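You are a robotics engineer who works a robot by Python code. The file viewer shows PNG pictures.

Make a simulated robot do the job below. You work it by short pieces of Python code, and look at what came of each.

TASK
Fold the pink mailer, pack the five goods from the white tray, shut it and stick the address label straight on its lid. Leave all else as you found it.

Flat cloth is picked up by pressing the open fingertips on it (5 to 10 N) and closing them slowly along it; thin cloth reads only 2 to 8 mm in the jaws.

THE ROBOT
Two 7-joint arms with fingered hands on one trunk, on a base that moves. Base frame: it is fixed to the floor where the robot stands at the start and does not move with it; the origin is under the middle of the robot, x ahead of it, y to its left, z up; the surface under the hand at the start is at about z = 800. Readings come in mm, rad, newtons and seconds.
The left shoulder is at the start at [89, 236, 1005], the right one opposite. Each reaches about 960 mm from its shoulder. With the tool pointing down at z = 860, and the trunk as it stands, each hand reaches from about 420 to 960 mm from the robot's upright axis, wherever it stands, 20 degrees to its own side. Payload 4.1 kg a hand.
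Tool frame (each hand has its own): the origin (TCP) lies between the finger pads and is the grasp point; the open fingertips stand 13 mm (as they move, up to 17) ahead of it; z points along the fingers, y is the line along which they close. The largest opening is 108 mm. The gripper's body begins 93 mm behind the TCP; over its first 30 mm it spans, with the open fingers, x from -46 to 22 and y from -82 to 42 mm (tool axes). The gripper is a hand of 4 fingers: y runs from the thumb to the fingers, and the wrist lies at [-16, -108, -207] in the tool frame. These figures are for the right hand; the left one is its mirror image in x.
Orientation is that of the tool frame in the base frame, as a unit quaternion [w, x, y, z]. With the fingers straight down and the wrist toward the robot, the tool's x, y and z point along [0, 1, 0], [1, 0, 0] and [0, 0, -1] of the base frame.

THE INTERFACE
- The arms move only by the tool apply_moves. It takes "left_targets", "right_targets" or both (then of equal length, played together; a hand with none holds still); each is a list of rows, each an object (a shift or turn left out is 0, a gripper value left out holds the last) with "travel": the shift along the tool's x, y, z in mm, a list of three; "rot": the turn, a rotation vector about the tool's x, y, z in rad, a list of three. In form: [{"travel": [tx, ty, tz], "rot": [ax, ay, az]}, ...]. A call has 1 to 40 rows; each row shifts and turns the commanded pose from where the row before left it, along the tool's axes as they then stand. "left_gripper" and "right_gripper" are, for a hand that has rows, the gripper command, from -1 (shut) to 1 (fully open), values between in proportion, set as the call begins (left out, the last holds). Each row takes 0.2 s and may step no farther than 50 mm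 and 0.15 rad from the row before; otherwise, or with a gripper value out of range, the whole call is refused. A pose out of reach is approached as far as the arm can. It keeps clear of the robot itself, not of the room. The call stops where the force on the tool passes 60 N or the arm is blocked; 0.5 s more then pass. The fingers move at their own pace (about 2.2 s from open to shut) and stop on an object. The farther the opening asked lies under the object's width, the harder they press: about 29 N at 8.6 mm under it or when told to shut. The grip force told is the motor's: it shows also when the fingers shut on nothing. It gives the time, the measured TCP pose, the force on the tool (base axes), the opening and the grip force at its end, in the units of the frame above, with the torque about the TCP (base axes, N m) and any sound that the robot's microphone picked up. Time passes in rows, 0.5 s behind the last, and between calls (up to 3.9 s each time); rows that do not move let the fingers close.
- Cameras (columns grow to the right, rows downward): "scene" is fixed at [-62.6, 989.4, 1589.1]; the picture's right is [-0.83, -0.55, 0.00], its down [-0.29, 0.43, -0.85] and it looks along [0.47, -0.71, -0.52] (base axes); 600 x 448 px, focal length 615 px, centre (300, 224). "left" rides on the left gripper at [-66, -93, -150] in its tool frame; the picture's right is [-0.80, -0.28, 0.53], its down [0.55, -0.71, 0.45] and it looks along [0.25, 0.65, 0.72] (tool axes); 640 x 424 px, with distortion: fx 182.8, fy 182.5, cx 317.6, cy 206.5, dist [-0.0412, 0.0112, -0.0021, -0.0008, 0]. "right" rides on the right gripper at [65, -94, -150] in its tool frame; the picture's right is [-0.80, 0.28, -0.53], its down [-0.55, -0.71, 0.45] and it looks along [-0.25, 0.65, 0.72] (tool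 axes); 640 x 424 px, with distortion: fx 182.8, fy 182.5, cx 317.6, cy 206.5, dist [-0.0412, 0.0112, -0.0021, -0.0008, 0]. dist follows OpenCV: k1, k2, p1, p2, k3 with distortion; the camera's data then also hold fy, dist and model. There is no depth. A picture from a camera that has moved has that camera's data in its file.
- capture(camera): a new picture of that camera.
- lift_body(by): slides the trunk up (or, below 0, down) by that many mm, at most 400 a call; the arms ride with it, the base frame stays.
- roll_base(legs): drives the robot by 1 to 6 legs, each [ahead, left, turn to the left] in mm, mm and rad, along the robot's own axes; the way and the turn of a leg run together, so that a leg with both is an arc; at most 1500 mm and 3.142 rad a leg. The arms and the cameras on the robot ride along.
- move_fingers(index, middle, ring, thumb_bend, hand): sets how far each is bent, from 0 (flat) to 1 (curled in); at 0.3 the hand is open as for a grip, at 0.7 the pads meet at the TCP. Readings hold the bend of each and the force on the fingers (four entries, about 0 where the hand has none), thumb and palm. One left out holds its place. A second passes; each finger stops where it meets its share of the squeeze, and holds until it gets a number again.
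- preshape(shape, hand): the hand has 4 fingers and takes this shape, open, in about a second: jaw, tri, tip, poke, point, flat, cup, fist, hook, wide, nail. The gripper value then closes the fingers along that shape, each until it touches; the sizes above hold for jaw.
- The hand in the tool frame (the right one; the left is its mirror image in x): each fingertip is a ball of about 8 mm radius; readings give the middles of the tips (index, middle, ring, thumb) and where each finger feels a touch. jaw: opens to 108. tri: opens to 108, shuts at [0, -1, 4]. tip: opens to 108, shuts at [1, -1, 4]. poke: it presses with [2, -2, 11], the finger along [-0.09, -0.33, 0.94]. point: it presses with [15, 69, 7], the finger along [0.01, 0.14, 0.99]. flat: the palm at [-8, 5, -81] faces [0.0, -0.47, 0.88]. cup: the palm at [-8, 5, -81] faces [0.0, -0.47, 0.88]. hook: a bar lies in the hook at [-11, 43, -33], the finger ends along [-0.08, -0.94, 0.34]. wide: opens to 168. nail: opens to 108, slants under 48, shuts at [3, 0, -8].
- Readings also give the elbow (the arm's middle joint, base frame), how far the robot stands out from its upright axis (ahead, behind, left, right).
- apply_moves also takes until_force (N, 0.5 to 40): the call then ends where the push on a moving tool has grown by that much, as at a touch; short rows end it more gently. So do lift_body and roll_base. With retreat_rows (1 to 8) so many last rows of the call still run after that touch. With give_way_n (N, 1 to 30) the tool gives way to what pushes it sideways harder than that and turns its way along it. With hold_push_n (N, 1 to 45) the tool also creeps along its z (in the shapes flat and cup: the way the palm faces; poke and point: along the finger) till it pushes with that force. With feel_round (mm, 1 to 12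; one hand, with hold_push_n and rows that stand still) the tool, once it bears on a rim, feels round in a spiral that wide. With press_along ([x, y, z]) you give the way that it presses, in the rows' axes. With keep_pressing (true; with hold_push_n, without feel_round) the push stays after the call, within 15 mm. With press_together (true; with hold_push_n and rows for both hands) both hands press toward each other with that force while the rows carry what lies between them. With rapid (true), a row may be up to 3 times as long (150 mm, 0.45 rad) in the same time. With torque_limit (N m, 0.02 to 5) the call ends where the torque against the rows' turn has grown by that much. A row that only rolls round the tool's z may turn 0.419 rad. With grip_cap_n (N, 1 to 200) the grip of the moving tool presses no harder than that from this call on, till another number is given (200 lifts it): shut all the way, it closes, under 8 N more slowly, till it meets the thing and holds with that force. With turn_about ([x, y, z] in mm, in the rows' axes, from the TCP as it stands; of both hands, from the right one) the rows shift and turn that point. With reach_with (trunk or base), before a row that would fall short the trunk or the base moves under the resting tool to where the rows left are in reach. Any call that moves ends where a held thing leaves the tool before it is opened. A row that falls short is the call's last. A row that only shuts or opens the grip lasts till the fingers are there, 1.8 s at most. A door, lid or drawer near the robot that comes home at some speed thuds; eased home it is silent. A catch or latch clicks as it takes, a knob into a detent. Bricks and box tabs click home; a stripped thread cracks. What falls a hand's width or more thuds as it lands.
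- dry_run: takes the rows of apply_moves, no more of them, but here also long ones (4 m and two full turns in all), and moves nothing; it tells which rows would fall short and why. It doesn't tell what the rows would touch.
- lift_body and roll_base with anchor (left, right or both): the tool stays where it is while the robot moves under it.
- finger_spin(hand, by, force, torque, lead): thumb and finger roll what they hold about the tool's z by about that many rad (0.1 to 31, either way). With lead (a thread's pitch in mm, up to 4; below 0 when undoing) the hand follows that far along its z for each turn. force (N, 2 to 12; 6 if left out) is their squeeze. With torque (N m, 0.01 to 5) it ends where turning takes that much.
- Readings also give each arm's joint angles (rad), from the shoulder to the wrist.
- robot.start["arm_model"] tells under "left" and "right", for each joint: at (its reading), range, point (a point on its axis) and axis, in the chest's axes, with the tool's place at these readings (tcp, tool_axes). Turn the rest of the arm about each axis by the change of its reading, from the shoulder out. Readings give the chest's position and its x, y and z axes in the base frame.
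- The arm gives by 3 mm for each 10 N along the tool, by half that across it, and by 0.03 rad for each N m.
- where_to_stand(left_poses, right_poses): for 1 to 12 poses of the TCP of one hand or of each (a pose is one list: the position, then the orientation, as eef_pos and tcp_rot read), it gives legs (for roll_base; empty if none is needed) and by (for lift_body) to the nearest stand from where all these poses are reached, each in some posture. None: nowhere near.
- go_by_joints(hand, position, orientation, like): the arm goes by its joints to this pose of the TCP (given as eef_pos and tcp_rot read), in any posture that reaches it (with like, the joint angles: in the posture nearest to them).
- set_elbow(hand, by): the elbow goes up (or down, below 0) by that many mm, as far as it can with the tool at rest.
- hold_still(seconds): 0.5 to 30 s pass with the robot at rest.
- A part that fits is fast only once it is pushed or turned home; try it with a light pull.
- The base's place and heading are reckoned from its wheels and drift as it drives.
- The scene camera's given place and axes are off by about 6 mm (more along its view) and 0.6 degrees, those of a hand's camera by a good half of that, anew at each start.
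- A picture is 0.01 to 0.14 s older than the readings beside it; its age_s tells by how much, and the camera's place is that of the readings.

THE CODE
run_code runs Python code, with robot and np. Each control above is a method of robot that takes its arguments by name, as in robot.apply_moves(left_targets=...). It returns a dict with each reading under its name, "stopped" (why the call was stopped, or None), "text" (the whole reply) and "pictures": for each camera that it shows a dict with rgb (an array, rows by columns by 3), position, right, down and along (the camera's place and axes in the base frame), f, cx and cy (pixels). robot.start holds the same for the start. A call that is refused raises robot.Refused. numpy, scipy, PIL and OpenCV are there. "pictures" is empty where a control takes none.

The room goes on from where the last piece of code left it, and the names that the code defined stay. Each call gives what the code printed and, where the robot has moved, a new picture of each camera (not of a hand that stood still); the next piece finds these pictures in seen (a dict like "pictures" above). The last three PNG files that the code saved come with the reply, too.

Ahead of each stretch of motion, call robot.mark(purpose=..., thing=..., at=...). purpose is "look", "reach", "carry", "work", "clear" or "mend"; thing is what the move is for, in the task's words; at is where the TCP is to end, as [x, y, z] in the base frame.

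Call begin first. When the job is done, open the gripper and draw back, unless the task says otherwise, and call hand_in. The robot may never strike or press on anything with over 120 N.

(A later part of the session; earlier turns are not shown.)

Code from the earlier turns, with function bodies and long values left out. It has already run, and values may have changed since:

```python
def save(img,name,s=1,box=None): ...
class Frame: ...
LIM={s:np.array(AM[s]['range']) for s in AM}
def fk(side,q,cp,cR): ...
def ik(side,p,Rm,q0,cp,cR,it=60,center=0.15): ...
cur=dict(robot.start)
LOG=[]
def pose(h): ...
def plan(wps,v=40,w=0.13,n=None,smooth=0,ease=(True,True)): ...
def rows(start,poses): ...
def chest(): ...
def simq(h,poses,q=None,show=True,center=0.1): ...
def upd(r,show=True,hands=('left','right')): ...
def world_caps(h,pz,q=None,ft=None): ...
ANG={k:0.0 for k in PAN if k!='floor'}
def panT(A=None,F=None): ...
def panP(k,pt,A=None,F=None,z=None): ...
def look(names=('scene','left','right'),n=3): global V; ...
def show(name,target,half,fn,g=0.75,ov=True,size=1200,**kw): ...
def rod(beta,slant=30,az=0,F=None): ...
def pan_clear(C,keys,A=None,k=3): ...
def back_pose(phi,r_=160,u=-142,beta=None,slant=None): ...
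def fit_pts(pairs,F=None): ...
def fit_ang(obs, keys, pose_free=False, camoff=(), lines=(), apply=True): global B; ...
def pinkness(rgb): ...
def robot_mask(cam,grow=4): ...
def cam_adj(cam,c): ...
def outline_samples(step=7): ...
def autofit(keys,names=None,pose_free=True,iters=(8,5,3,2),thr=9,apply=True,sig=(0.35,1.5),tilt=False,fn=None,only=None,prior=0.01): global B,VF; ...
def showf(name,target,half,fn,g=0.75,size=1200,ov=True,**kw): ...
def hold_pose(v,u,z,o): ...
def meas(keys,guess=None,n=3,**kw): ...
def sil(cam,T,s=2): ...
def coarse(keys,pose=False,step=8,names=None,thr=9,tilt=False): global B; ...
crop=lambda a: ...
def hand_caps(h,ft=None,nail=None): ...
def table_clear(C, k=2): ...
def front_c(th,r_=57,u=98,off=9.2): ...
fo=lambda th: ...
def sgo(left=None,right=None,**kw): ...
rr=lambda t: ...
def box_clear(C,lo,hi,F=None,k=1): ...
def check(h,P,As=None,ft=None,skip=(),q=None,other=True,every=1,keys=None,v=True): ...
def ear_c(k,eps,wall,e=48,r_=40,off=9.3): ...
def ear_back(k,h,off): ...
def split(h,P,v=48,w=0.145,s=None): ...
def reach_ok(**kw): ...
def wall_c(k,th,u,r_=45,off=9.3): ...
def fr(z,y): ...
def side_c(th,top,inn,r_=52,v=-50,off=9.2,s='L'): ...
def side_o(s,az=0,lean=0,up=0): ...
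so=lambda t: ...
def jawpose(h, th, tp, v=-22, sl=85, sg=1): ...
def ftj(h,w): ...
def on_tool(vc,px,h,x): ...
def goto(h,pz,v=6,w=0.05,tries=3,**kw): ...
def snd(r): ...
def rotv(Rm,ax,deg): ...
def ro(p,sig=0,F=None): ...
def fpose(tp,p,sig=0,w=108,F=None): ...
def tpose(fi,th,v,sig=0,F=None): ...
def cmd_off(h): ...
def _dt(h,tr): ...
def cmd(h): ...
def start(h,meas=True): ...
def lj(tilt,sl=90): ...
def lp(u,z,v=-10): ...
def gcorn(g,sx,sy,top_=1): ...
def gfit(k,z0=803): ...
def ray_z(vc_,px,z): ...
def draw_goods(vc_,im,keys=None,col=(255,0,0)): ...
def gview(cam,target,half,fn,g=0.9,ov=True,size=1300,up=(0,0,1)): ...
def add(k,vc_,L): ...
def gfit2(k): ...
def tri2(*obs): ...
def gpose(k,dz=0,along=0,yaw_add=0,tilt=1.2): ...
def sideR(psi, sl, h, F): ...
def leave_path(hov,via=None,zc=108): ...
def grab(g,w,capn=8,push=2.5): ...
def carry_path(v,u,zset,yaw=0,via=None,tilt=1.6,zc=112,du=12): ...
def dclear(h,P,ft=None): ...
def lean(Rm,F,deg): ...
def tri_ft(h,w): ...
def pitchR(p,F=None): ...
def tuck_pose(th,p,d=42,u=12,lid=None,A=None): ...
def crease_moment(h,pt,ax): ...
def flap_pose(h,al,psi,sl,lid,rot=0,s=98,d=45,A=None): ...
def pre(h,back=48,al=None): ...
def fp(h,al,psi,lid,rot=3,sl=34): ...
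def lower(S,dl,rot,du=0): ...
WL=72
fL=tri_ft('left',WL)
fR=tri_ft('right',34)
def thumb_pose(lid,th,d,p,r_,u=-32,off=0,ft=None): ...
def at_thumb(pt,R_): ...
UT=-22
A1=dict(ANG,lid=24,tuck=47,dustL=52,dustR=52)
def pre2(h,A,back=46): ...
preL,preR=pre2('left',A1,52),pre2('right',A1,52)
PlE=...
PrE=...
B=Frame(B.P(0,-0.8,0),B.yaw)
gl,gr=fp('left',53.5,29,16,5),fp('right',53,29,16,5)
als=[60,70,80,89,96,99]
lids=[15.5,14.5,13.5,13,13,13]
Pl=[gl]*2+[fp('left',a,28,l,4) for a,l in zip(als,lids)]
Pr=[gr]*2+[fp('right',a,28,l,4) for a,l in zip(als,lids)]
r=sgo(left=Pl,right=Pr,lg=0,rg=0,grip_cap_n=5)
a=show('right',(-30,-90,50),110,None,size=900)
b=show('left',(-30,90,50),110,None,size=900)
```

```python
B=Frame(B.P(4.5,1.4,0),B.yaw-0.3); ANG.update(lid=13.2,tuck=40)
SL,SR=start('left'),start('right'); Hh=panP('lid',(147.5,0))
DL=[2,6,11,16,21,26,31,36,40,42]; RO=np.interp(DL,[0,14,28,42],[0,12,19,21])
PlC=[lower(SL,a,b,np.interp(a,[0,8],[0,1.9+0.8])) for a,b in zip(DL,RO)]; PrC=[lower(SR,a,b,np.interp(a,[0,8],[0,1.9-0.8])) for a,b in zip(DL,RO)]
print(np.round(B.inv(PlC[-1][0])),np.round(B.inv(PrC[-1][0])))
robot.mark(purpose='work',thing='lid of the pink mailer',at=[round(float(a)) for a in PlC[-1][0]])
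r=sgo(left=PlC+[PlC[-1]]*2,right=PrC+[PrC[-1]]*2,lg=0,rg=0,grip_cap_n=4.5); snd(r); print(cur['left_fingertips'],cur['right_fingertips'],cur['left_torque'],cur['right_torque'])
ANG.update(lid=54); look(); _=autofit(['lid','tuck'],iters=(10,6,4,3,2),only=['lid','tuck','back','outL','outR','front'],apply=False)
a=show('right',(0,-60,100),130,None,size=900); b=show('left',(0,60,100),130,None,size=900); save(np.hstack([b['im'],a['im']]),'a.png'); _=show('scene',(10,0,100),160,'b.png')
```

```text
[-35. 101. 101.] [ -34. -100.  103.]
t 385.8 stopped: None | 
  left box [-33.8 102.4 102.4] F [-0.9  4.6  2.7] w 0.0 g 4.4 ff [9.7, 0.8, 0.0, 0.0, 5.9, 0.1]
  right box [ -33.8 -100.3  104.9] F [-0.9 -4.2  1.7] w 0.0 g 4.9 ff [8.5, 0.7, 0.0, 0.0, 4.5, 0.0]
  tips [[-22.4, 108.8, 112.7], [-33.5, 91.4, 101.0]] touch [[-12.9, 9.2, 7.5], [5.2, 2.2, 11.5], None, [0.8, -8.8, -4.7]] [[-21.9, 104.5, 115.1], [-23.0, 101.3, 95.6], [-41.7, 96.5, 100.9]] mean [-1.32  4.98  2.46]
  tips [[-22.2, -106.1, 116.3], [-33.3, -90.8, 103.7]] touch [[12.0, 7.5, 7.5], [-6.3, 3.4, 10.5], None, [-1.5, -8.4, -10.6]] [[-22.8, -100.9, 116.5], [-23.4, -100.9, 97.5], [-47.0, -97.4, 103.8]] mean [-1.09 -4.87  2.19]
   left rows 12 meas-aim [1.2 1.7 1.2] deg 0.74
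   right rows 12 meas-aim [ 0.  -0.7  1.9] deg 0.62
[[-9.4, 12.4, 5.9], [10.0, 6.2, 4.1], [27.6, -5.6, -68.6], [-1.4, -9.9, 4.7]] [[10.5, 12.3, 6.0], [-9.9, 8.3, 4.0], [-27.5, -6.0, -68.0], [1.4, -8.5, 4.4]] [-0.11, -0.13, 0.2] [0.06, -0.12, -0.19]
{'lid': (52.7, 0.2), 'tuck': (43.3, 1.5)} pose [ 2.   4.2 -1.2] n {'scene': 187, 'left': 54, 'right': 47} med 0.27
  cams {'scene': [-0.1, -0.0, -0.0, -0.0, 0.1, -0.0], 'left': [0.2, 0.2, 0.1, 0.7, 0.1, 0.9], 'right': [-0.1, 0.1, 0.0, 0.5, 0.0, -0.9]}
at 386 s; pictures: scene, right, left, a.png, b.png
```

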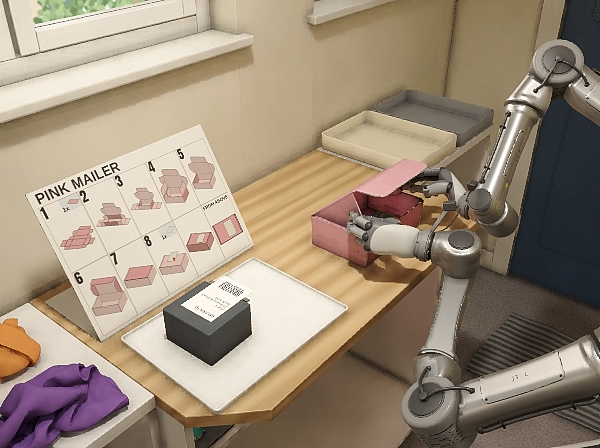

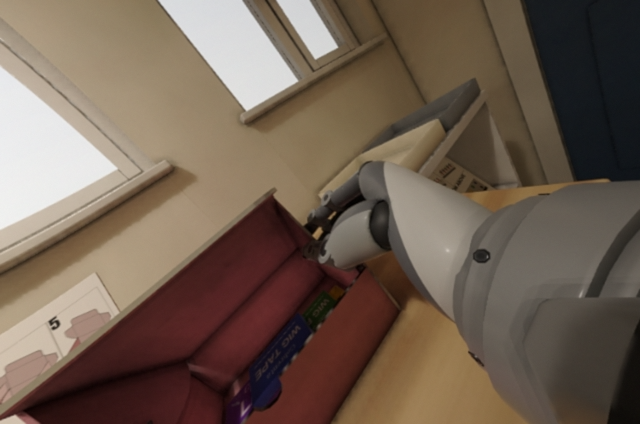

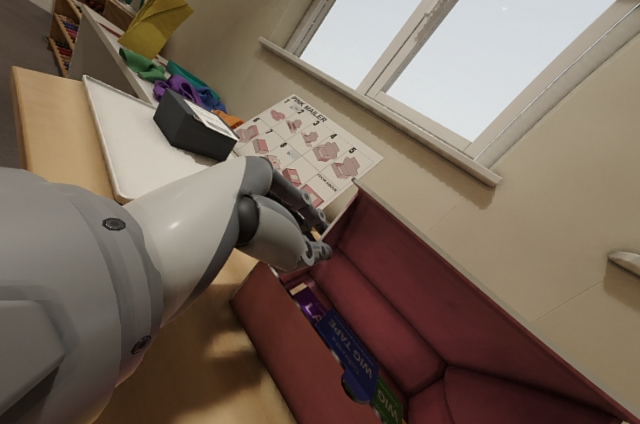

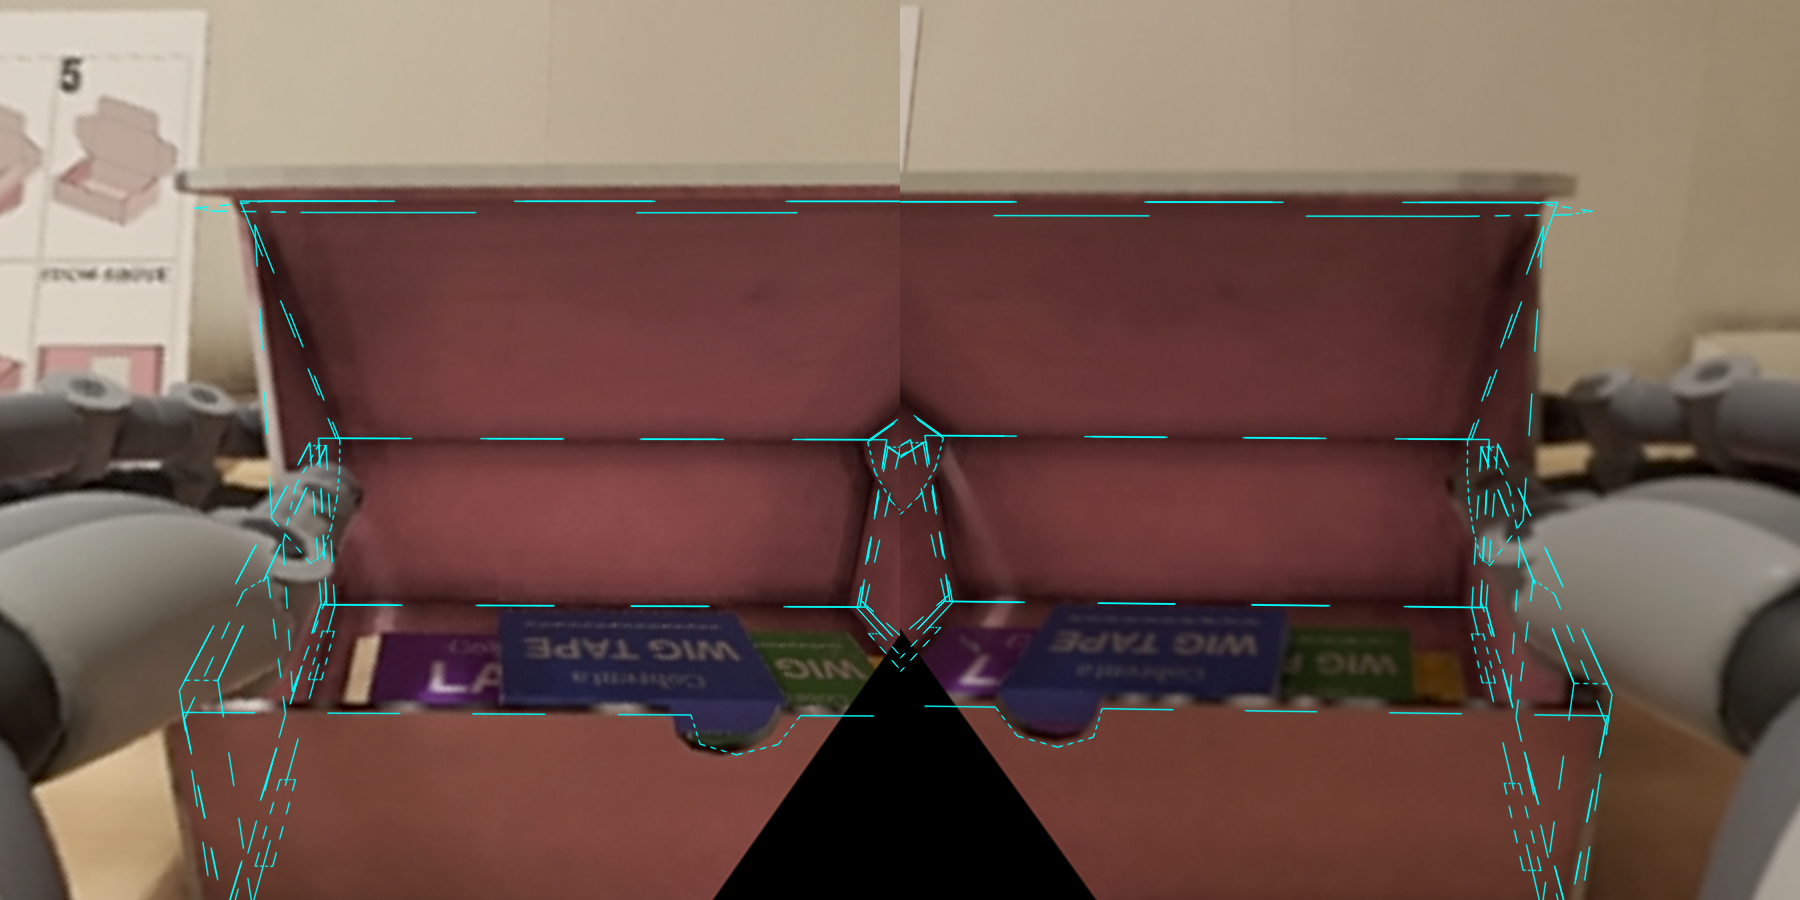

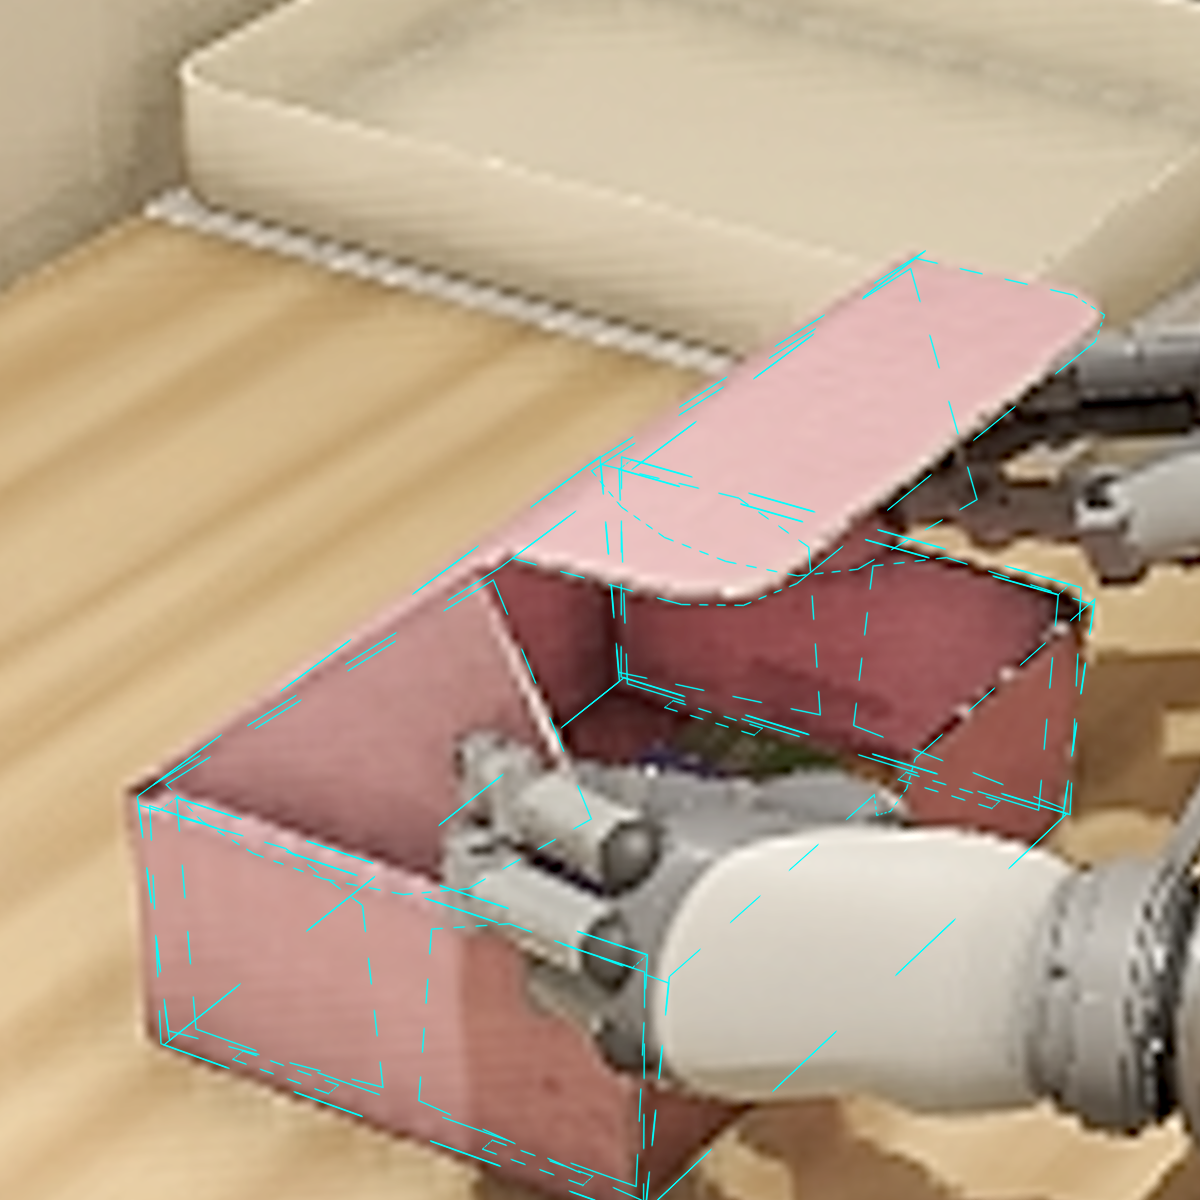

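```python
import inspect
print(B.o,B.yaw)
look()
ANG.update(lid=52.7,tuck=39)
A_,F_,C_,G_=autofit(['lid','tuck'],apply=False)
print(F_.o,F_.yaw)
Bold=B
B=F_; 
showf('scene',(-10,0,110),220,'a.png',size=1000)
showf('left',(-50,30,130),170,'b.png',size=1000)
showf('right',(-50,-30,130),170,'c.png',size=1000)
B=Bold
```

```text
[ 478.649704   -134.89382075  800.        ] -5.690165312625046
{'lid': (52.3, 0.2), 'tuck': (41.1, 0.4)} pose [ 0.8  1.2 -1.2] n {'scene': 290, 'left': 55, 'right': 87} med 0.33
  cams {'scene': [-0.0, 0.1, -0.0, 0.1, 0.0, 0.1], 'left': [0.0, 0.2, 0.2, 0.7, 1.0, 0.8], 'right': [-0.2, -0.1, 0.0, -0.7, 0.6, -1.4]}
[ 479.53611106 -133.74324772  800.        ] -6.907511394736046
at 386 s; pictures: a.png, b.png, c.png
```

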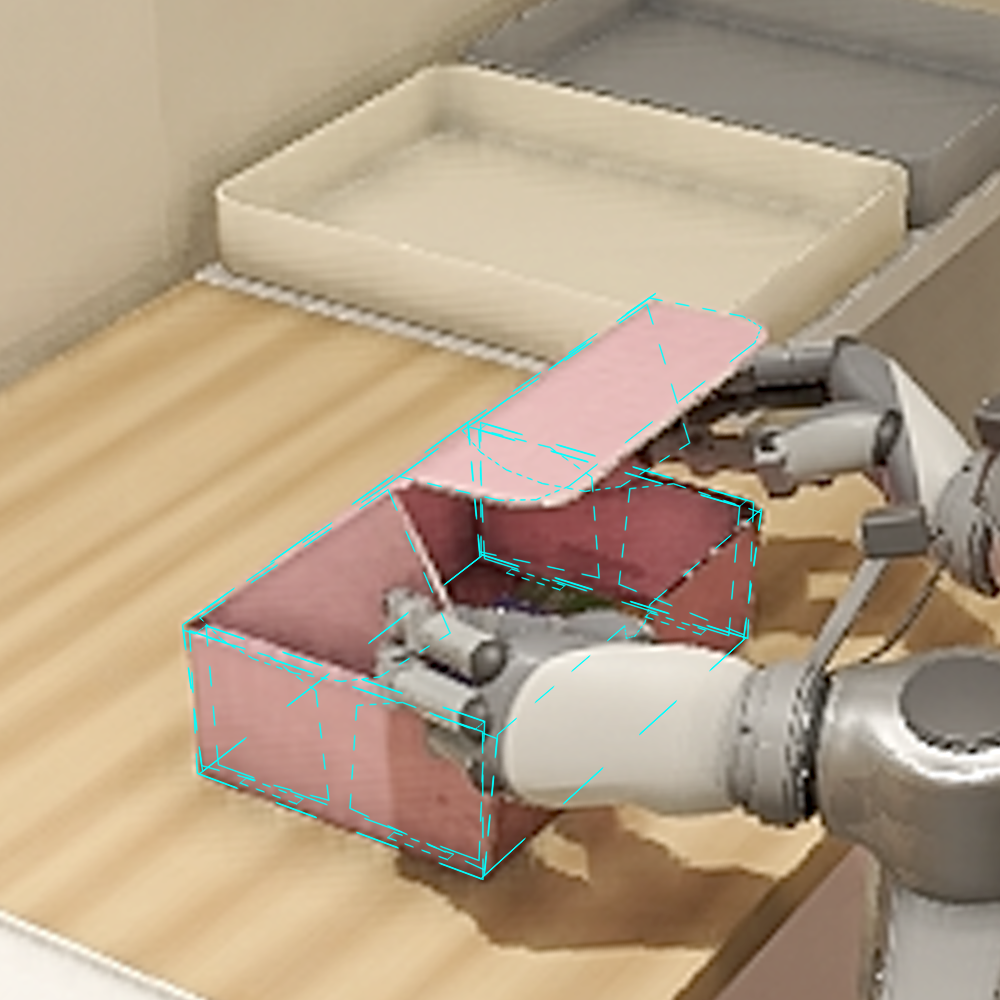

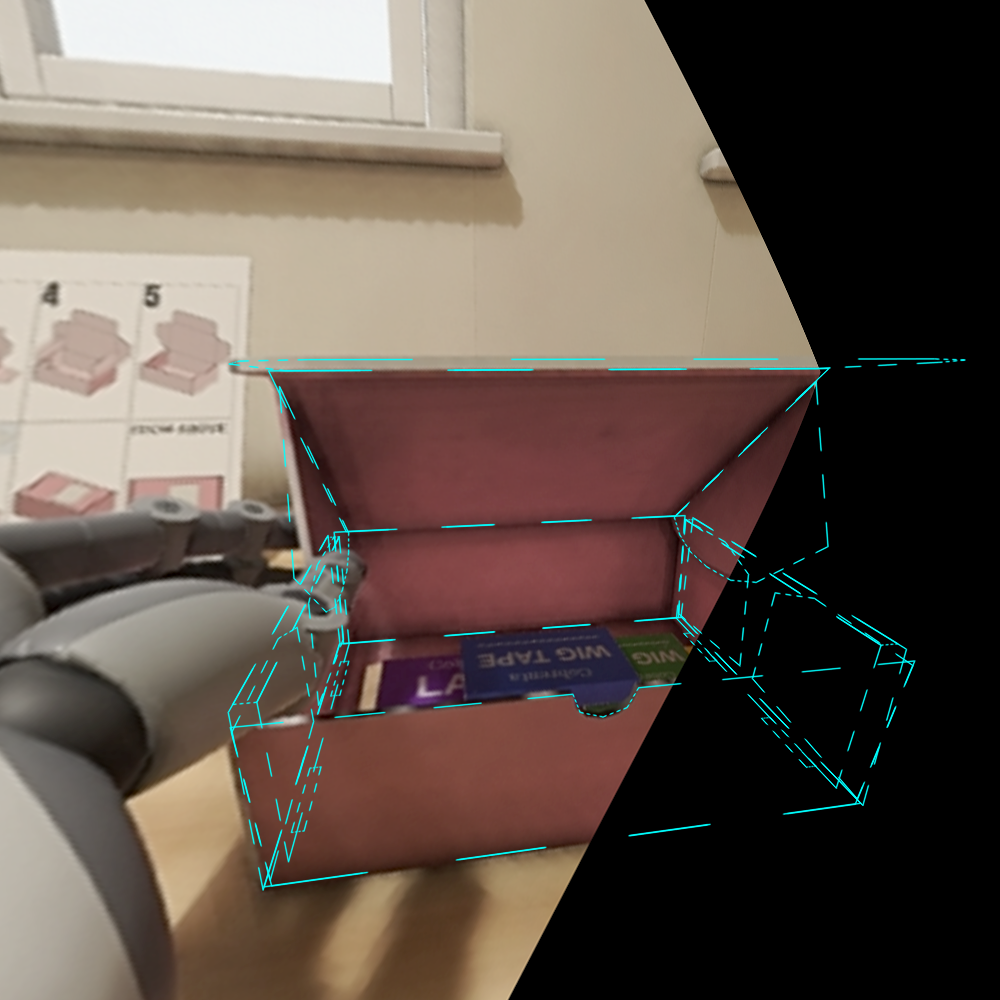

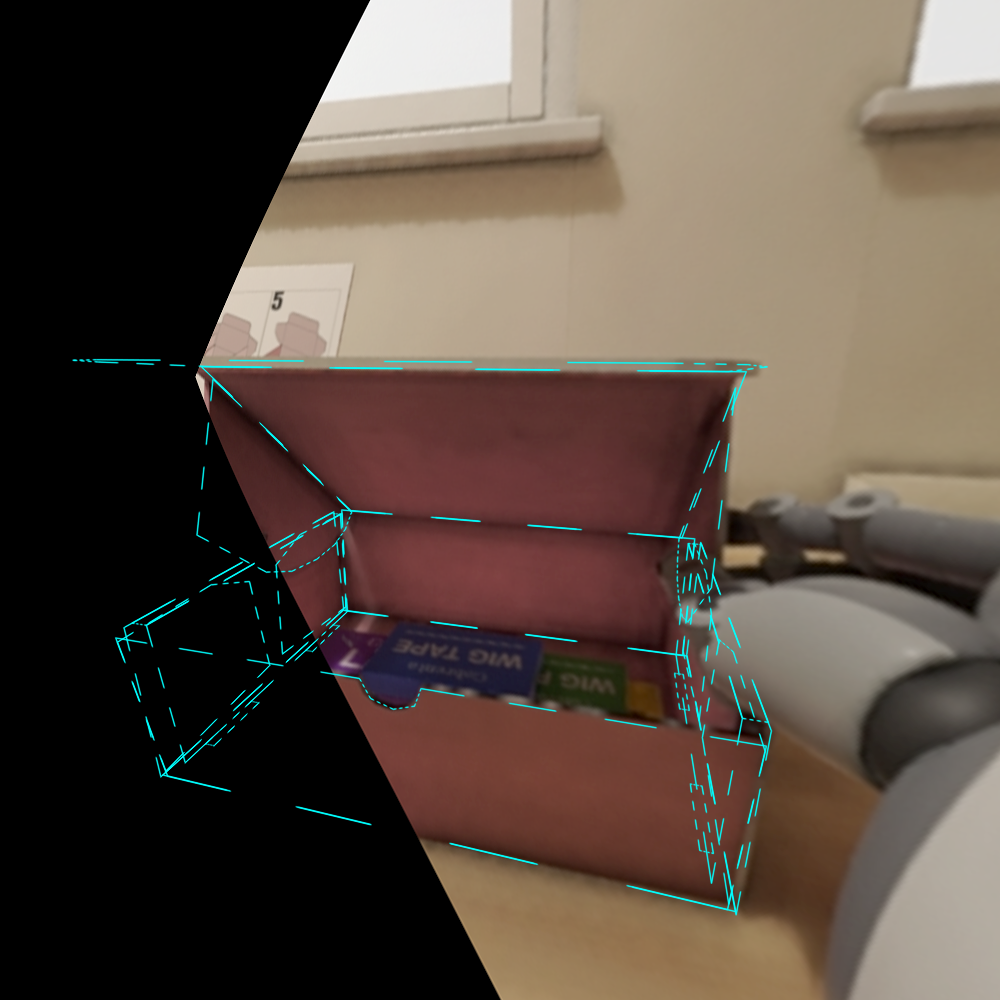

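```python
B=Frame(F_.P(0,-0.7,0),F_.yaw+0.2)
ANG.update(lid=52.3,tuck=41,dustL=97,dustR=93)
print([k for k in cur.keys()])
for h in ('left','right'):
    p,Rm=pose(h); print(h,np.round(B.L(p),1) if hasattr(B,'L') else np.round((p-B.o)@B.R,1)); print(np.round(B.R.T@Rm,2))
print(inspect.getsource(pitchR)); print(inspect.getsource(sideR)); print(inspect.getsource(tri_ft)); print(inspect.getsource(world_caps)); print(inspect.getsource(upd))
print(fL,fR, WL)
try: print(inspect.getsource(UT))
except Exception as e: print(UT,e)
```

```text
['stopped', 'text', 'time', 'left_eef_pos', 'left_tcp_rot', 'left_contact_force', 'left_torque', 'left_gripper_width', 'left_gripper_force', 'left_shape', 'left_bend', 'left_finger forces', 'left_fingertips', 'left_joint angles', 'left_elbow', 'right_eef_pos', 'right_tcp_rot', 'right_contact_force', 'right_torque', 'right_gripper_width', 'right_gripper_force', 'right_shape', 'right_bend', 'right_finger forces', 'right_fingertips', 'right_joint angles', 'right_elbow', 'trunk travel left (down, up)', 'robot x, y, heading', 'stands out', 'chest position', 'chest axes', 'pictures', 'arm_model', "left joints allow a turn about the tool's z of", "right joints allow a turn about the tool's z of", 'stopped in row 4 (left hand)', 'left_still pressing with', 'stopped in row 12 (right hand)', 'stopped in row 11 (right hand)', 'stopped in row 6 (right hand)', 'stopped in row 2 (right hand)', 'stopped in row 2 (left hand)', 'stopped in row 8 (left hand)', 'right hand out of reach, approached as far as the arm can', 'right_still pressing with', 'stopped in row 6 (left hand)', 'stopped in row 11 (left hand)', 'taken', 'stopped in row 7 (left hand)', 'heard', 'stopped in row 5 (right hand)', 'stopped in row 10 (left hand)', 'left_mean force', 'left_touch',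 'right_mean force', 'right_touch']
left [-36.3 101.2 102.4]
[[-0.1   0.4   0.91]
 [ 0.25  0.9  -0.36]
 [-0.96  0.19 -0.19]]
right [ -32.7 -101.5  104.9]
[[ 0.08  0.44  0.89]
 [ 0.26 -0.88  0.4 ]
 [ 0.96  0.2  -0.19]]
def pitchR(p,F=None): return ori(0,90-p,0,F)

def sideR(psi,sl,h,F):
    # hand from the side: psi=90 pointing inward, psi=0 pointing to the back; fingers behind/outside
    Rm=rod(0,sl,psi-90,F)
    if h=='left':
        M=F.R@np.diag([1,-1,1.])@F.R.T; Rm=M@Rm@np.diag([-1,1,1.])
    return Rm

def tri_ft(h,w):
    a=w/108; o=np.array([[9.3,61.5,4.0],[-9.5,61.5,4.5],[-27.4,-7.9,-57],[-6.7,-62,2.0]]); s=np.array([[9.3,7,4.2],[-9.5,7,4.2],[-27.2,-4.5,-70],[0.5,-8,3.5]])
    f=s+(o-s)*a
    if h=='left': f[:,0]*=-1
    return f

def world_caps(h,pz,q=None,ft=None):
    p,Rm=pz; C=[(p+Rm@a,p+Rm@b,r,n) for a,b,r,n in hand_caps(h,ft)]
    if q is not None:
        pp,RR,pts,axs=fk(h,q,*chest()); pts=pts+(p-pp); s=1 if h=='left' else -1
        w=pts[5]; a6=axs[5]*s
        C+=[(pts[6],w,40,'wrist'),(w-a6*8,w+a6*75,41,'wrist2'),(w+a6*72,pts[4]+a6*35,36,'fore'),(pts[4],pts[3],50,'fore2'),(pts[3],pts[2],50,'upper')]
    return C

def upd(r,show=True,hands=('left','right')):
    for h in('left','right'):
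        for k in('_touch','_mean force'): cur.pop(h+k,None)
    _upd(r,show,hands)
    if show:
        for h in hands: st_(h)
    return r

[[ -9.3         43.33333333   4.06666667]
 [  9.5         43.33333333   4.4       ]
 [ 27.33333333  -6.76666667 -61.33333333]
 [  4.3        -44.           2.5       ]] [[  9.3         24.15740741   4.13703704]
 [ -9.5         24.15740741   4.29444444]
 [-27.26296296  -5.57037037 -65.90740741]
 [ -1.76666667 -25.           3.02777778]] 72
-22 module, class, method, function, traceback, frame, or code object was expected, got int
at 386 s; pictures: none, as the robot has not moved
```

```python
def inB(p): return np.round((np.array(p)-B.o)@B.R,1)
pL,RL=pose('left'); pR,RR=pose('right')
print(cur['left_contact_force'],cur['right_contact_force'])
hovT,Ah=thumb_pose(52.3,41,50,78,9.3,u=UT,off=16)
print('hov',inB(hovT[0]),'thumb',inB(hovT[0]+hovT[1]@fL[3]))
from scipy.spatial.transform import Rotation as Rot, Slerp
def rmix(Ra,Rb,t): return Slerp([0,1],Rot.from_matrix(np.array([Ra,Rb])))([t]).as_matrix()[0]
d=lambda *a: B.R@np.array(a,float)
P0=[(pL+d(0,2,.5),RL),(pL+d(-3,4,2),RL)]
wp=[P0[-1],(pL+d(-50,10,10),RL),(B.P(-150,100,152),rmix(RL,hovT[1],.2)),(B.P(-118,30,240),rmix(RL,hovT[1],.7)),(hovT[0]+d(-8,3,12),hovT[1]),hovT]
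P1=plan(wp,v=36,w=.135,smooth=22)
PL=P0+P1
print(len(PL))
ft=np.array([tri_ft('left',min(72,8+12*i)) for i in range(len(PL))])
check('left',PL,ft=ft)
```

```text
[-0.4, 4.7, 2.7] [-1.3, -4.1, 1.7]
hov [-31.4 -26.3 212.7] thumb [-73.9 -22.  201.1]
17
0 e0 m0.50 [ 2.  -0.6 -1.4  2.5] [(-5, 'th3', 'dustL'), (1, 'idx3', 'dustL'), (2, 'th2', 'dustL')] [(54, 'wrist2', 'table')] [(51, 'cam', 'wrist2')]
1 e0 m0.54 [ 2.  -0.6 -1.4  2.4] [(-1, 'th3', 'dustL'), (8, 'idx3', 'dustL'), (8, 'ring2', 'front')] [(57, 'wrist2', 'table')] [(51, 'cam', 'wrist2')]
2 e0 m0.50 [ 2.  -0.6 -1.4  2.3] [(8, 'th3', 'dustL'), (16, 'idx3', 'dustL'), (17, 'ring2', 'front')] [(69, 'flange', 'table')] [(49, 'cam', 'wrist2')]
3 e0 m0.42 [ 2.1 -0.7 -1.4  2.2] [(21, 'th3', 'front'), (29, 'idx3', 'dustL'), (30, 'mid3', 'outL')] [(82, 'flange', 'table')] [(48, 'cam', 'wrist2')]
4 e0 m0.29 [ 2.2 -0.6 -1.5  2. ] [(38, 'idx3', 'tuck'), (48, 'idx2', 'tuck'), (50, 'mid3', 'front')] [(105, 'ring2', 'table')] [(56, 'wrist2', 'wrist2')]
5 e0 m0.18 [ 2.3 -0.5 -1.6  1.8] [(34, 'idx3', 'tuck'), (49, 'mid3', 'tuck'), (50, 'idx2', 'tuck')] [(119, 'th3', 'table')] [(62, 'wrist2', 'wrist2')]
6 e0 m0.13 [ 2.4 -0.4 -1.7  1.6] [(29, 'idx3', 'tuck'), (39, 'mid3', 'tuck'), (46, 'idx2', 'tuck')] [(132, 'th3', 'table')] [(66, 'wrist2', 'wrist2')]
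7 e0 m0.15 [ 2.4 -0.4 -1.8  1.4] [(23, 'idx3', 'tuck'), (24, 'mid3', 'tuck'), (40, 'idx2', 'tuck')] [(142, 'fore2', 'table')] [(65, 'wrist2', 'wrist2')]
8 e0 m0.14 [ 2.3 -0.3 -1.9  1.2] [(21, 'mid3', 'tuck'), (28, 'idx3', 'tuck'), (38, 'mid2', 'tuck')] [(128, 'fore2', 'table')] [(65, 'fore', 'wrist2')]
9 e0 m0.10 [ 2.2 -0.4 -1.9  0.9] [(30, 'mid3', 'tuck'), (41, 'idx3', 'tuck'), (47, 'mid2', 'tuck')] [(128, 'fore2', 'table')] [(40, 'fore', 'wrist2')]
10 e0 m0.07 [ 2.1 -0.4 -1.9  0.6] [(45, 'mid3', 'tuck'), (55, 'idx3', 'tuck'), (62, 'mid2', 'tuck')] [(133, 'fore2', 'table')] [(14, 'fore', 'wrist2')]
11 e0 m0.03 [ 2.  -0.5 -2.   0.5] [(58, 'mid3', 'tuck'), (65, 'th3', 'tuck'), (66, 'idx3', 'tuck')] [(136, 'fore2', 'table')] [(-2, 'fore', 'wrist2')]
12 e3 m0.03 [ 1.9 -0.5 -2.   0.4] [(55, 'th3', 'tuck'), (61, 'mid3', 'tuck'), (67, 'idx3', 'tuck')] [(134, 'fore2', 'table')] [(-19, 'fore2', 'wrist2')]
13 e0 m0.03 [ 1.8 -0.4 -2.   0.3] [(40, 'th3', 'tuck'), (57, 'mid3', 'tuck'), (59, 'mid3', 'lid')] [(134, 'fore2', 'table')] [(-34, 'fore2', 'wrist2')]
14 e0 m0.03 [ 1.6 -0.4 -1.9  0.3] [(29, 'th3', 'tuck'), (51, 'th2', 'tuck'), (52, 'mid3', 'lid')] [(137, 'fore2', 'table')] [(-46, 'fore2', 'wrist2')]
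15 e0 m0.07 [ 1.6 -0.3 -1.9  0.3] [(22, 'th3', 'tuck'), (42, 'th2', 'tuck'), (49, 'mid3', 'lid')] [(129, 'fore2', 'table')] [(-49, 'fore', 'wrist2')]
16 e0 m0.09 [ 1.5 -0.3 -1.9  0.3] [(16, 'th3', 'tuck'), (37, 'th2', 'tuck'), (46, 'th3', 'lid')] [(126, 'fore2', 'table')] [(-54, 'fore', 'wrist2')]
at 386 s; pictures: none, as the robot has not moved
```

```python
for h in ('left','right'):
    q=np.array(cur[h+'_joint angles']); pp,RR_,pts,axs=fk(h,q,*chest())
    print(h,np.round(q,2)); print([inB(p).tolist() for p in pts]); print('axis5',np.round(axs[5]@B.R,2))
print(LIM)
q=np.array(cur['left_joint angles'])
for i,pz in enumerate(PL):
    q,err,mg,pts=ik('left',pz[0],pz[1],q,*chest(),it=14,center=0.1)
    if i%2==0: print(i,np.round(q,2),'elbow',inB(pts[3]),'p4',inB(pts[4]),'wrist',inB(pts[5]))
print(reach_ok(left=PL))
```

```text
left [ 0.8   0.56 -0.97  1.99 -0.51 -1.52  2.62]
[[-674.8, 120.9, 194.3], [-666.5, 193.7, 200.7], [-592.4, 252.0, 135.2], [-399.6, 363.5, -17.3], [-340.8, 270.7, -7.9], [-274.2, 80.1, 109.7], [-221.0, 93.7, 107.8]]
axis5 [ 0.03 -0.25 -0.97]
right [ 2.    0.62 -2.09  2.06 -2.68  1.76  0.55]
[[-641.7, -208.8, 194.1], [-615.6, -271.1, 223.4], [-514.8, -282.5, 277.3], [-267.4, -286.5, 385.0], [-244.4, -205.6, 313.8], [-270.7, -97.3, 108.3], [-216.9, -108.5, 106.9]]
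axis5 [-0.17 -0.72 -0.67]
{'left': array([[-1.15192,  2.96706],
       [-0.40143,  2.56563],
       [-2.56563,  2.56563],
       [ 0.03491,  2.51327],
       [-2.86234,  2.86234],
       [-2.00713,  2.00713],
       [-3.00197,  3.00197]]), 'right': array([[-1.15192,  2.96706],
       [-0.40143,  2.56563],
       [-2.56563,  2.56563],
       [ 0.03491,  2.51327],
       [-2.86234,  2.86234],
       [-2.00713,  2.00713],
       [-3.00197,  3.00197]])}
0 [ 0.71  0.46 -0.84  1.97 -0.57 -1.43  2.5 ] elbow [-417.3  339.3  -52.9] p4 [-351.6  253.   -33.5] wrist [-269.7   84.9  106.8]
2 [ 0.59  0.33 -0.69  2.01 -0.64 -1.36  2.3 ] elbow [-445.3  297.8  -96. ] p4 [-375.6  220.1  -60.6] wrist [-286.5   88.8  110.9]
4 [ 0.53  0.26 -0.64  2.23 -0.6  -1.47  1.98] elbow [-462.6  276.3 -114.9] p4 [-404.8  201.7  -57.9] wrist [-344.   100.3  143.7]
6 [ 0.63  0.17 -0.56  2.38 -0.43 -1.7   1.57] elbow [-427.3  242.2  -96.1] p4 [-390.9  175.1  -16.5] wrist [-374.5  108.1  206.8]
8 [ 0.81  0.04 -0.42  2.32 -0.3  -1.87  1.21] elbow [-379.   185.2  -54. ] p4 [-352.9  131.2   38.4] wrist [-354.2   98.8  269.9]
10 [ 1.   -0.31 -0.12  2.15 -0.44 -1.94  0.62] elbow [-369.2   51.4    1.9] p4 [-337.5   30.4  105.3] wrist [-327.1   81.   333.3]
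12 [ 1.17 -0.37  0.02  1.93 -0.45 -1.98  0.39] elbow [-354.    20.6   54.1] p4 [-3.139e+02 -2.000e-01  1.546e+02] wrist [-282.8   52.7  380.1]
14 [ 1.29 -0.37  0.08  1.64 -0.41 -1.93  0.26] elbow [-343.2   12.6   88.4] p4 [-286.9  -18.5  177.9] wrist [-214.6   10.7  398.3]
16 [ 1.3  -0.28 -0.03  1.52 -0.27 -1.92  0.33] elbow [-327.5   39.4   94.2] p4 [-267.    -3.9  175.6] wrist [-180.3  -10.1  392.6]
True
at 386 s; pictures: scene
```

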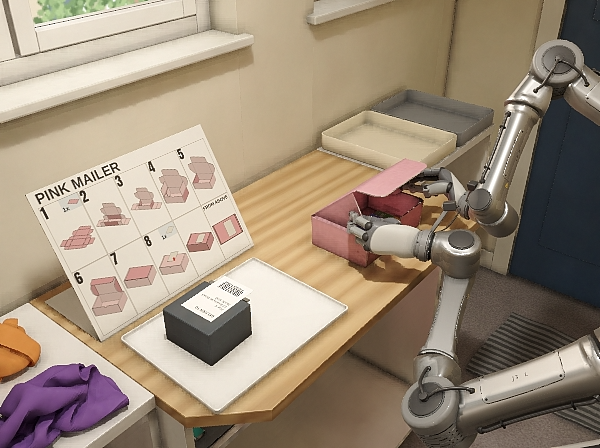

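```python
r=robot.dry_run(left_targets=rows(pose('left'),PL)); print({k:v for k,v in r.items() if k!='pictures'})
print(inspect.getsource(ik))
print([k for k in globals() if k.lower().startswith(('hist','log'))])
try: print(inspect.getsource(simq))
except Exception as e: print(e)
```

```text
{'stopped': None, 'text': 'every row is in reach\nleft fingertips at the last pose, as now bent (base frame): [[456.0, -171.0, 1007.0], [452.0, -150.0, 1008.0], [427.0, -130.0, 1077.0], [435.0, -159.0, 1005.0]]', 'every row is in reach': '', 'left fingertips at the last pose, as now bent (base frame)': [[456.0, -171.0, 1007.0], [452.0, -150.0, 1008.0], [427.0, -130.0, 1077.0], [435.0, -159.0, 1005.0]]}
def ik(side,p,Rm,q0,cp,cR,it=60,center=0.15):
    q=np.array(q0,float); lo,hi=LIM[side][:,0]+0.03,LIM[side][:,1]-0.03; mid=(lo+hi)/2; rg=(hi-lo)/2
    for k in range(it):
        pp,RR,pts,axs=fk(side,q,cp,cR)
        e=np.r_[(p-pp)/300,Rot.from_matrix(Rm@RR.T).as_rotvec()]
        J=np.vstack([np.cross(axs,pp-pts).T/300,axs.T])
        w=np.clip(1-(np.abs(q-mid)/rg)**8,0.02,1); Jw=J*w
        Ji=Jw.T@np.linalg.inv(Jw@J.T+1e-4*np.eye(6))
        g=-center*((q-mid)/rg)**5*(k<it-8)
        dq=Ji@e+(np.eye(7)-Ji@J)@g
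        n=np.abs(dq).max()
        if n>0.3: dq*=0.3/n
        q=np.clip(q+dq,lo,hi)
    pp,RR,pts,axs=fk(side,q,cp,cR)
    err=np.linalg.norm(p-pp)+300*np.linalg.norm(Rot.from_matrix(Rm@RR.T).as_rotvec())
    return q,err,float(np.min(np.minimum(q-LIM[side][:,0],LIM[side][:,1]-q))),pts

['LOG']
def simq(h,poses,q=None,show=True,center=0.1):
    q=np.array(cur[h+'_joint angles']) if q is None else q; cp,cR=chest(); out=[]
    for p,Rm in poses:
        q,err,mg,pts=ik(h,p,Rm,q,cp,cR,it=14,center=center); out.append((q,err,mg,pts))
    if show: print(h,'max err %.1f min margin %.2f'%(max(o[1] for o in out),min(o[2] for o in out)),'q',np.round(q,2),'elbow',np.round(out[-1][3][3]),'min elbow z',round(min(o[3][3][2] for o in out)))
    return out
at 386 s; pictures: scene
```

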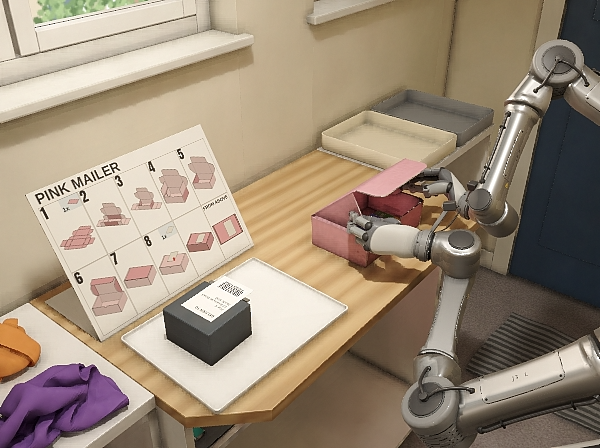

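```python
for r in LOG[-16:]:
    print(r['time'],'L',inB(r['left_eef_pos']),'el',inB(r['left_elbow']),np.round(r['left_joint angles'],2),'| R',inB(r['right_eef_pos']),'el',inB(r['right_elbow']),np.round(r['right_joint angles'],2))
```

```text
348.5 L [ 35.6   6.1 316.7] el [-303.9  297.2  317.8] [ 1.7   0.62 -1.07  1.62  0.75 -1.45  1.24] | R [ -24.5 -117.1   96.9] el [-344.5 -526.9  331.7] [ 1.64  1.27 -1.65  1.8  -2.07  0.34 -1.3 ]
350.4 L [ 47.4  12.2 270.3] el [-298.6  309.3  289.2] [ 1.63  0.62 -1.1   1.64  0.68 -1.42  1.27] | R [ -24.3 -115.    93.2] el [-342.2 -538.3  296.7] [ 1.52  1.26 -1.64  1.69 -1.25  0.19 -2.28]
351.7 L [ 46.9  12.2 270.6] el [-298.6  309.3  289.2] [ 1.63  0.62 -1.1   1.64  0.68 -1.41  1.27] | R [ -23.8 -115.2   93.2] el [-340.2 -535.1  293.7] [ 1.51  1.26 -1.63  1.68 -1.24  0.2  -2.29]
354.1 L [ 23.2  14.1 259.2] el [-305.5  344.2  215. ] [ 1.44  0.67 -1.25  1.85 -0.1  -1.38  1.6 ] | R [ -24.  -115.1   93.2] el [-341.9 -535.5  288.3] [ 1.5   1.26 -1.62  1.68 -1.24  0.2  -2.3 ]
356.0 L [ 25.2  12.  216.7] el [-309.7  339.1  151.2] [ 1.3   0.61 -1.39  1.67 -0.74 -1.36  1.9 ] | R [ -23.2 -116.1   93.1] el [-341.  -534.7  288.5] [ 1.51  1.26 -1.62  1.68 -1.24  0.21 -2.29]
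360.9 L [ 44.7 190.4 203.7] el [-415.6  489.2  193.1] [ 1.16  1.07 -0.87  1.79  0.94 -0.77  1.81] | R [  35.4 -187.7  203.5] el [-375.  -539.9  358.7] [ 1.77  1.35 -1.58  1.75 -2.13  0.6  -0.94]
362.5 L [ 58.4 153.5 177.2] el [-389.7  461.   164.1] [ 1.15  0.96 -0.87  1.78  0.79 -0.82  1.92] | R [  51.7 -155.9  176.7] el [-343.9 -514.7  341.8] [ 1.73  1.25 -1.55  1.74 -2.25  0.68 -0.8 ]
365.5 L [ 21.8 131.1 174.7] el [-345.1  394.8  133.9] [ 1.18  0.73 -0.94  1.95  0.27 -1.64  2.53] | R [  26.7 -137.6  176.8] el [-295.  -433.9  357.1] [ 1.8   1.01 -1.5   1.85 -2.4   1.47 -0.3 ]
367.2 L [ 14.1 101.4 174.8] el [-328.   370.4  131.5] [ 1.22  0.67 -0.97  1.95  0.26 -1.71  2.57] | R [  19.2 -104.3  175.9] el [-277.1 -404.6  356.4] [ 1.81  0.93 -1.48  1.83 -2.38  1.53 -0.26]
368.9 L [-26.4  99.1 141.3] el [-371.1  383.    42.3] [ 0.96  0.64 -1.03  2.03 -0.32 -1.6   2.66] | R [ -20.1 -104.6  143.5] el [-263.4 -380.4  332.1] [ 1.78  0.84 -1.68  2.08 -2.79  1.79  0.13]
370.4 L [-42.3  98.8 101.6] el [-402.7  368.6  -19. ] [ 0.79  0.57 -0.99  2.   -0.53 -1.5   2.64] | R [ -39.7 -103.7  103.1] el [-254.3 -336.2  335.8] [ 1.83  0.73 -1.87  2.1  -2.82  1.88  0.35]
374.9 L [-40.4 -29.7 206.7] el [-288.9  284.4  246.7] [ 1.57  0.53 -0.99  1.8   0.83 -1.71  1.34] | R [ -39.8 -132.5   98.2] el [-354.2 -469.8  428. ] [ 2.12  1.17 -2.16  1.98 -2.52  0.45 -0.37]
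379.1 L [-40.2 154.7 181.9] el [-377.4  426.1   95.3] [ 1.03  0.8  -0.86  2.18  0.12 -1.67  2.52] | R [ -33.2 -161.3  182.5] el [-338.8 -429.4  432.1] [ 2.11  1.06 -1.9   2.12 -2.44  1.4   0.06]
380.8 L [ 13.  133.3 170.9] el [-347.5  390.7  104.4] [ 1.1   0.7  -0.87  1.98  0.18 -1.64  2.47] | R [  19.6 -136.7  168.6] el [-315.7 -400.7  427.2] [ 2.06  0.96 -1.89  1.89 -2.35  1.29 -0.04]
383.3 L [  8.9  99.3 171. ] el [-328.2  360.3  106.8] [ 1.15  0.62 -0.91  1.96  0.18 -1.74  2.5 ] | R [  14.8 -103.7  170.7] el [-301.9 -369.2  424.2] [ 2.07  0.88 -1.86  1.84 -2.28  1.35 -0.04]
385.8 L [-36.3 101.2 102.4] el [-398.5  366.7  -18.5] [ 0.8   0.56 -0.97  1.99 -0.51 -1.52  2.62] | R [ -32.7 -101.5  104.9] el [-267.  -282.2  386.6] [ 2.    0.62 -2.09  2.06 -2.68  1.76  0.55]
at 386 s; pictures: none, as the robot has not moved
```

```python
conT,Ac=thumb_pose(52.5,57,50,78,9.0,u=UT,off=0)
print('contact TCP',inB(conT[0]),'thumb',inB(conT[0]+conT[1]@fL[3]))
wp=[P0[-1],(pL+d(-50,10,10),RL),(B.P(-150,100,152),rmix(RL,hovT[1],.2)),(B.P(-118,30,240),rmix(RL,hovT[1],.7)),(hovT[0]+d(-8,3,12),hovT[1]),hovT]
P1=plan(wp,v=36,w=.135,smooth=22,ease=(True,True))
P2=[(hovT[0]+(conT[0]-hovT[0])*t,conT[1]) for t in (.3,.55,.75,.9,1.0)]
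PL=P0+P1+P2
PR=[(pR+d(0,-1.5,0),RR),(pR+d(0,-3,0),RR)]
# check with real posture at end
q=np.array([1.57,0.53,-0.99,1.8,0.83,-1.71,1.34])
check('left',[hovT],ft=fL,q=q); check('left',[conT],As=[Ac],ft=fL,q=q)
robot.mark(purpose='reach',thing="pink mailer's tuck",at=[float(a) for a in conT[0]])
r=sgo(left=PL,right=PR,lg=72,rg=0,grip_cap_n=6)
snd(r)
look()
A_,F_,C_,G_=autofit(['lid','tuck'],apply=False)
showf('scene',(-10,0,110),220,'a.png',size=900)
showf('left',(-50,-10,130),170,'b.png',size=900)
showf('right',(-50,-30,130),170,'c.png',size=900)
```

```text
contact TCP [-33.6 -26.3 181.7] thumb [-76.2 -22.  170.1]
0 e0 m0.39 [ 1.8  0.9 -1.6  1.3] [(16, 'th3', 'tuck'), (37, 'th2', 'tuck'), (46, 'th3', 'lid')] [(192, 'th3', 'table')] [(45, 'wrist2', 'fore')]
0 e0 m0.40 [ 1.8  0.8 -1.6  1.4] [(0, 'th3', 'tuck'), (22, 'th2', 'tuck'), (25, 'idx3', 'lid')] [(161, 'th3', 'table')] [(28, 'wrist2', 'fore')]
t 390.7 stopped: None | 
  left box [-32.7 -25.2 181.5] F [0.  0.6 1.2] w 69.8 g 0.0 ff [0.1, 0.1, 0.0, 0.0, 1.4, 0.0]
  right box [ -32.7 -104.6  105.3] F [ 0.5 -0.6 -0.3] w 0.0 g 6.2 ff [5.1, 0.5, 0.0, 0.0, 5.6, 0.0]
  tips [[11.0, -33.6, 186.2], [-75.1, -19.8, 170.1]] touch [None, None, None, [1.1, -48.9, 11.8]] [[-78.3, -24.0, 160.1]] mean [0. 0. 0.]
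  tips [[-24.0, -107.6, 115.5], [-32.3, -95.0, 104.1]] touch [[11.0, 3.9, 5.0], [-8.4, -0.6, 5.4], None, [0.4, -6.1, -5.5]] [[-25.5, -103.1, 115.7], [-28.8, -104.1, 96.1], [-40.2, -101.4, 105.5]] mean [0. 0. 0.]
   left rows 22 meas-aim [ 0.9  1.1 -0.2] deg 0.38
   right rows 22 meas-aim [ 0.1 -0.1  0.4] deg 0.2
{'lid': (53.0, 0.2), 'tuck': (59.1, 0.7)} pose [-9.   5.3  4.8] n {'scene': 216, 'left': 178, 'right': 50} med 0.41
  cams {'scene': [-0.0, 0.1, -0.0, 0.1, 0.0, 0.0], 'left': [-0.1, 0.2, -0.0, 0.4, 0.3, 0.6], 'right': [-0.1, 0.1, -0.1, 0.3, 0.7, 0.1]}
at 391 s; pictures: scene, left, a.png, b.png, c.png
```

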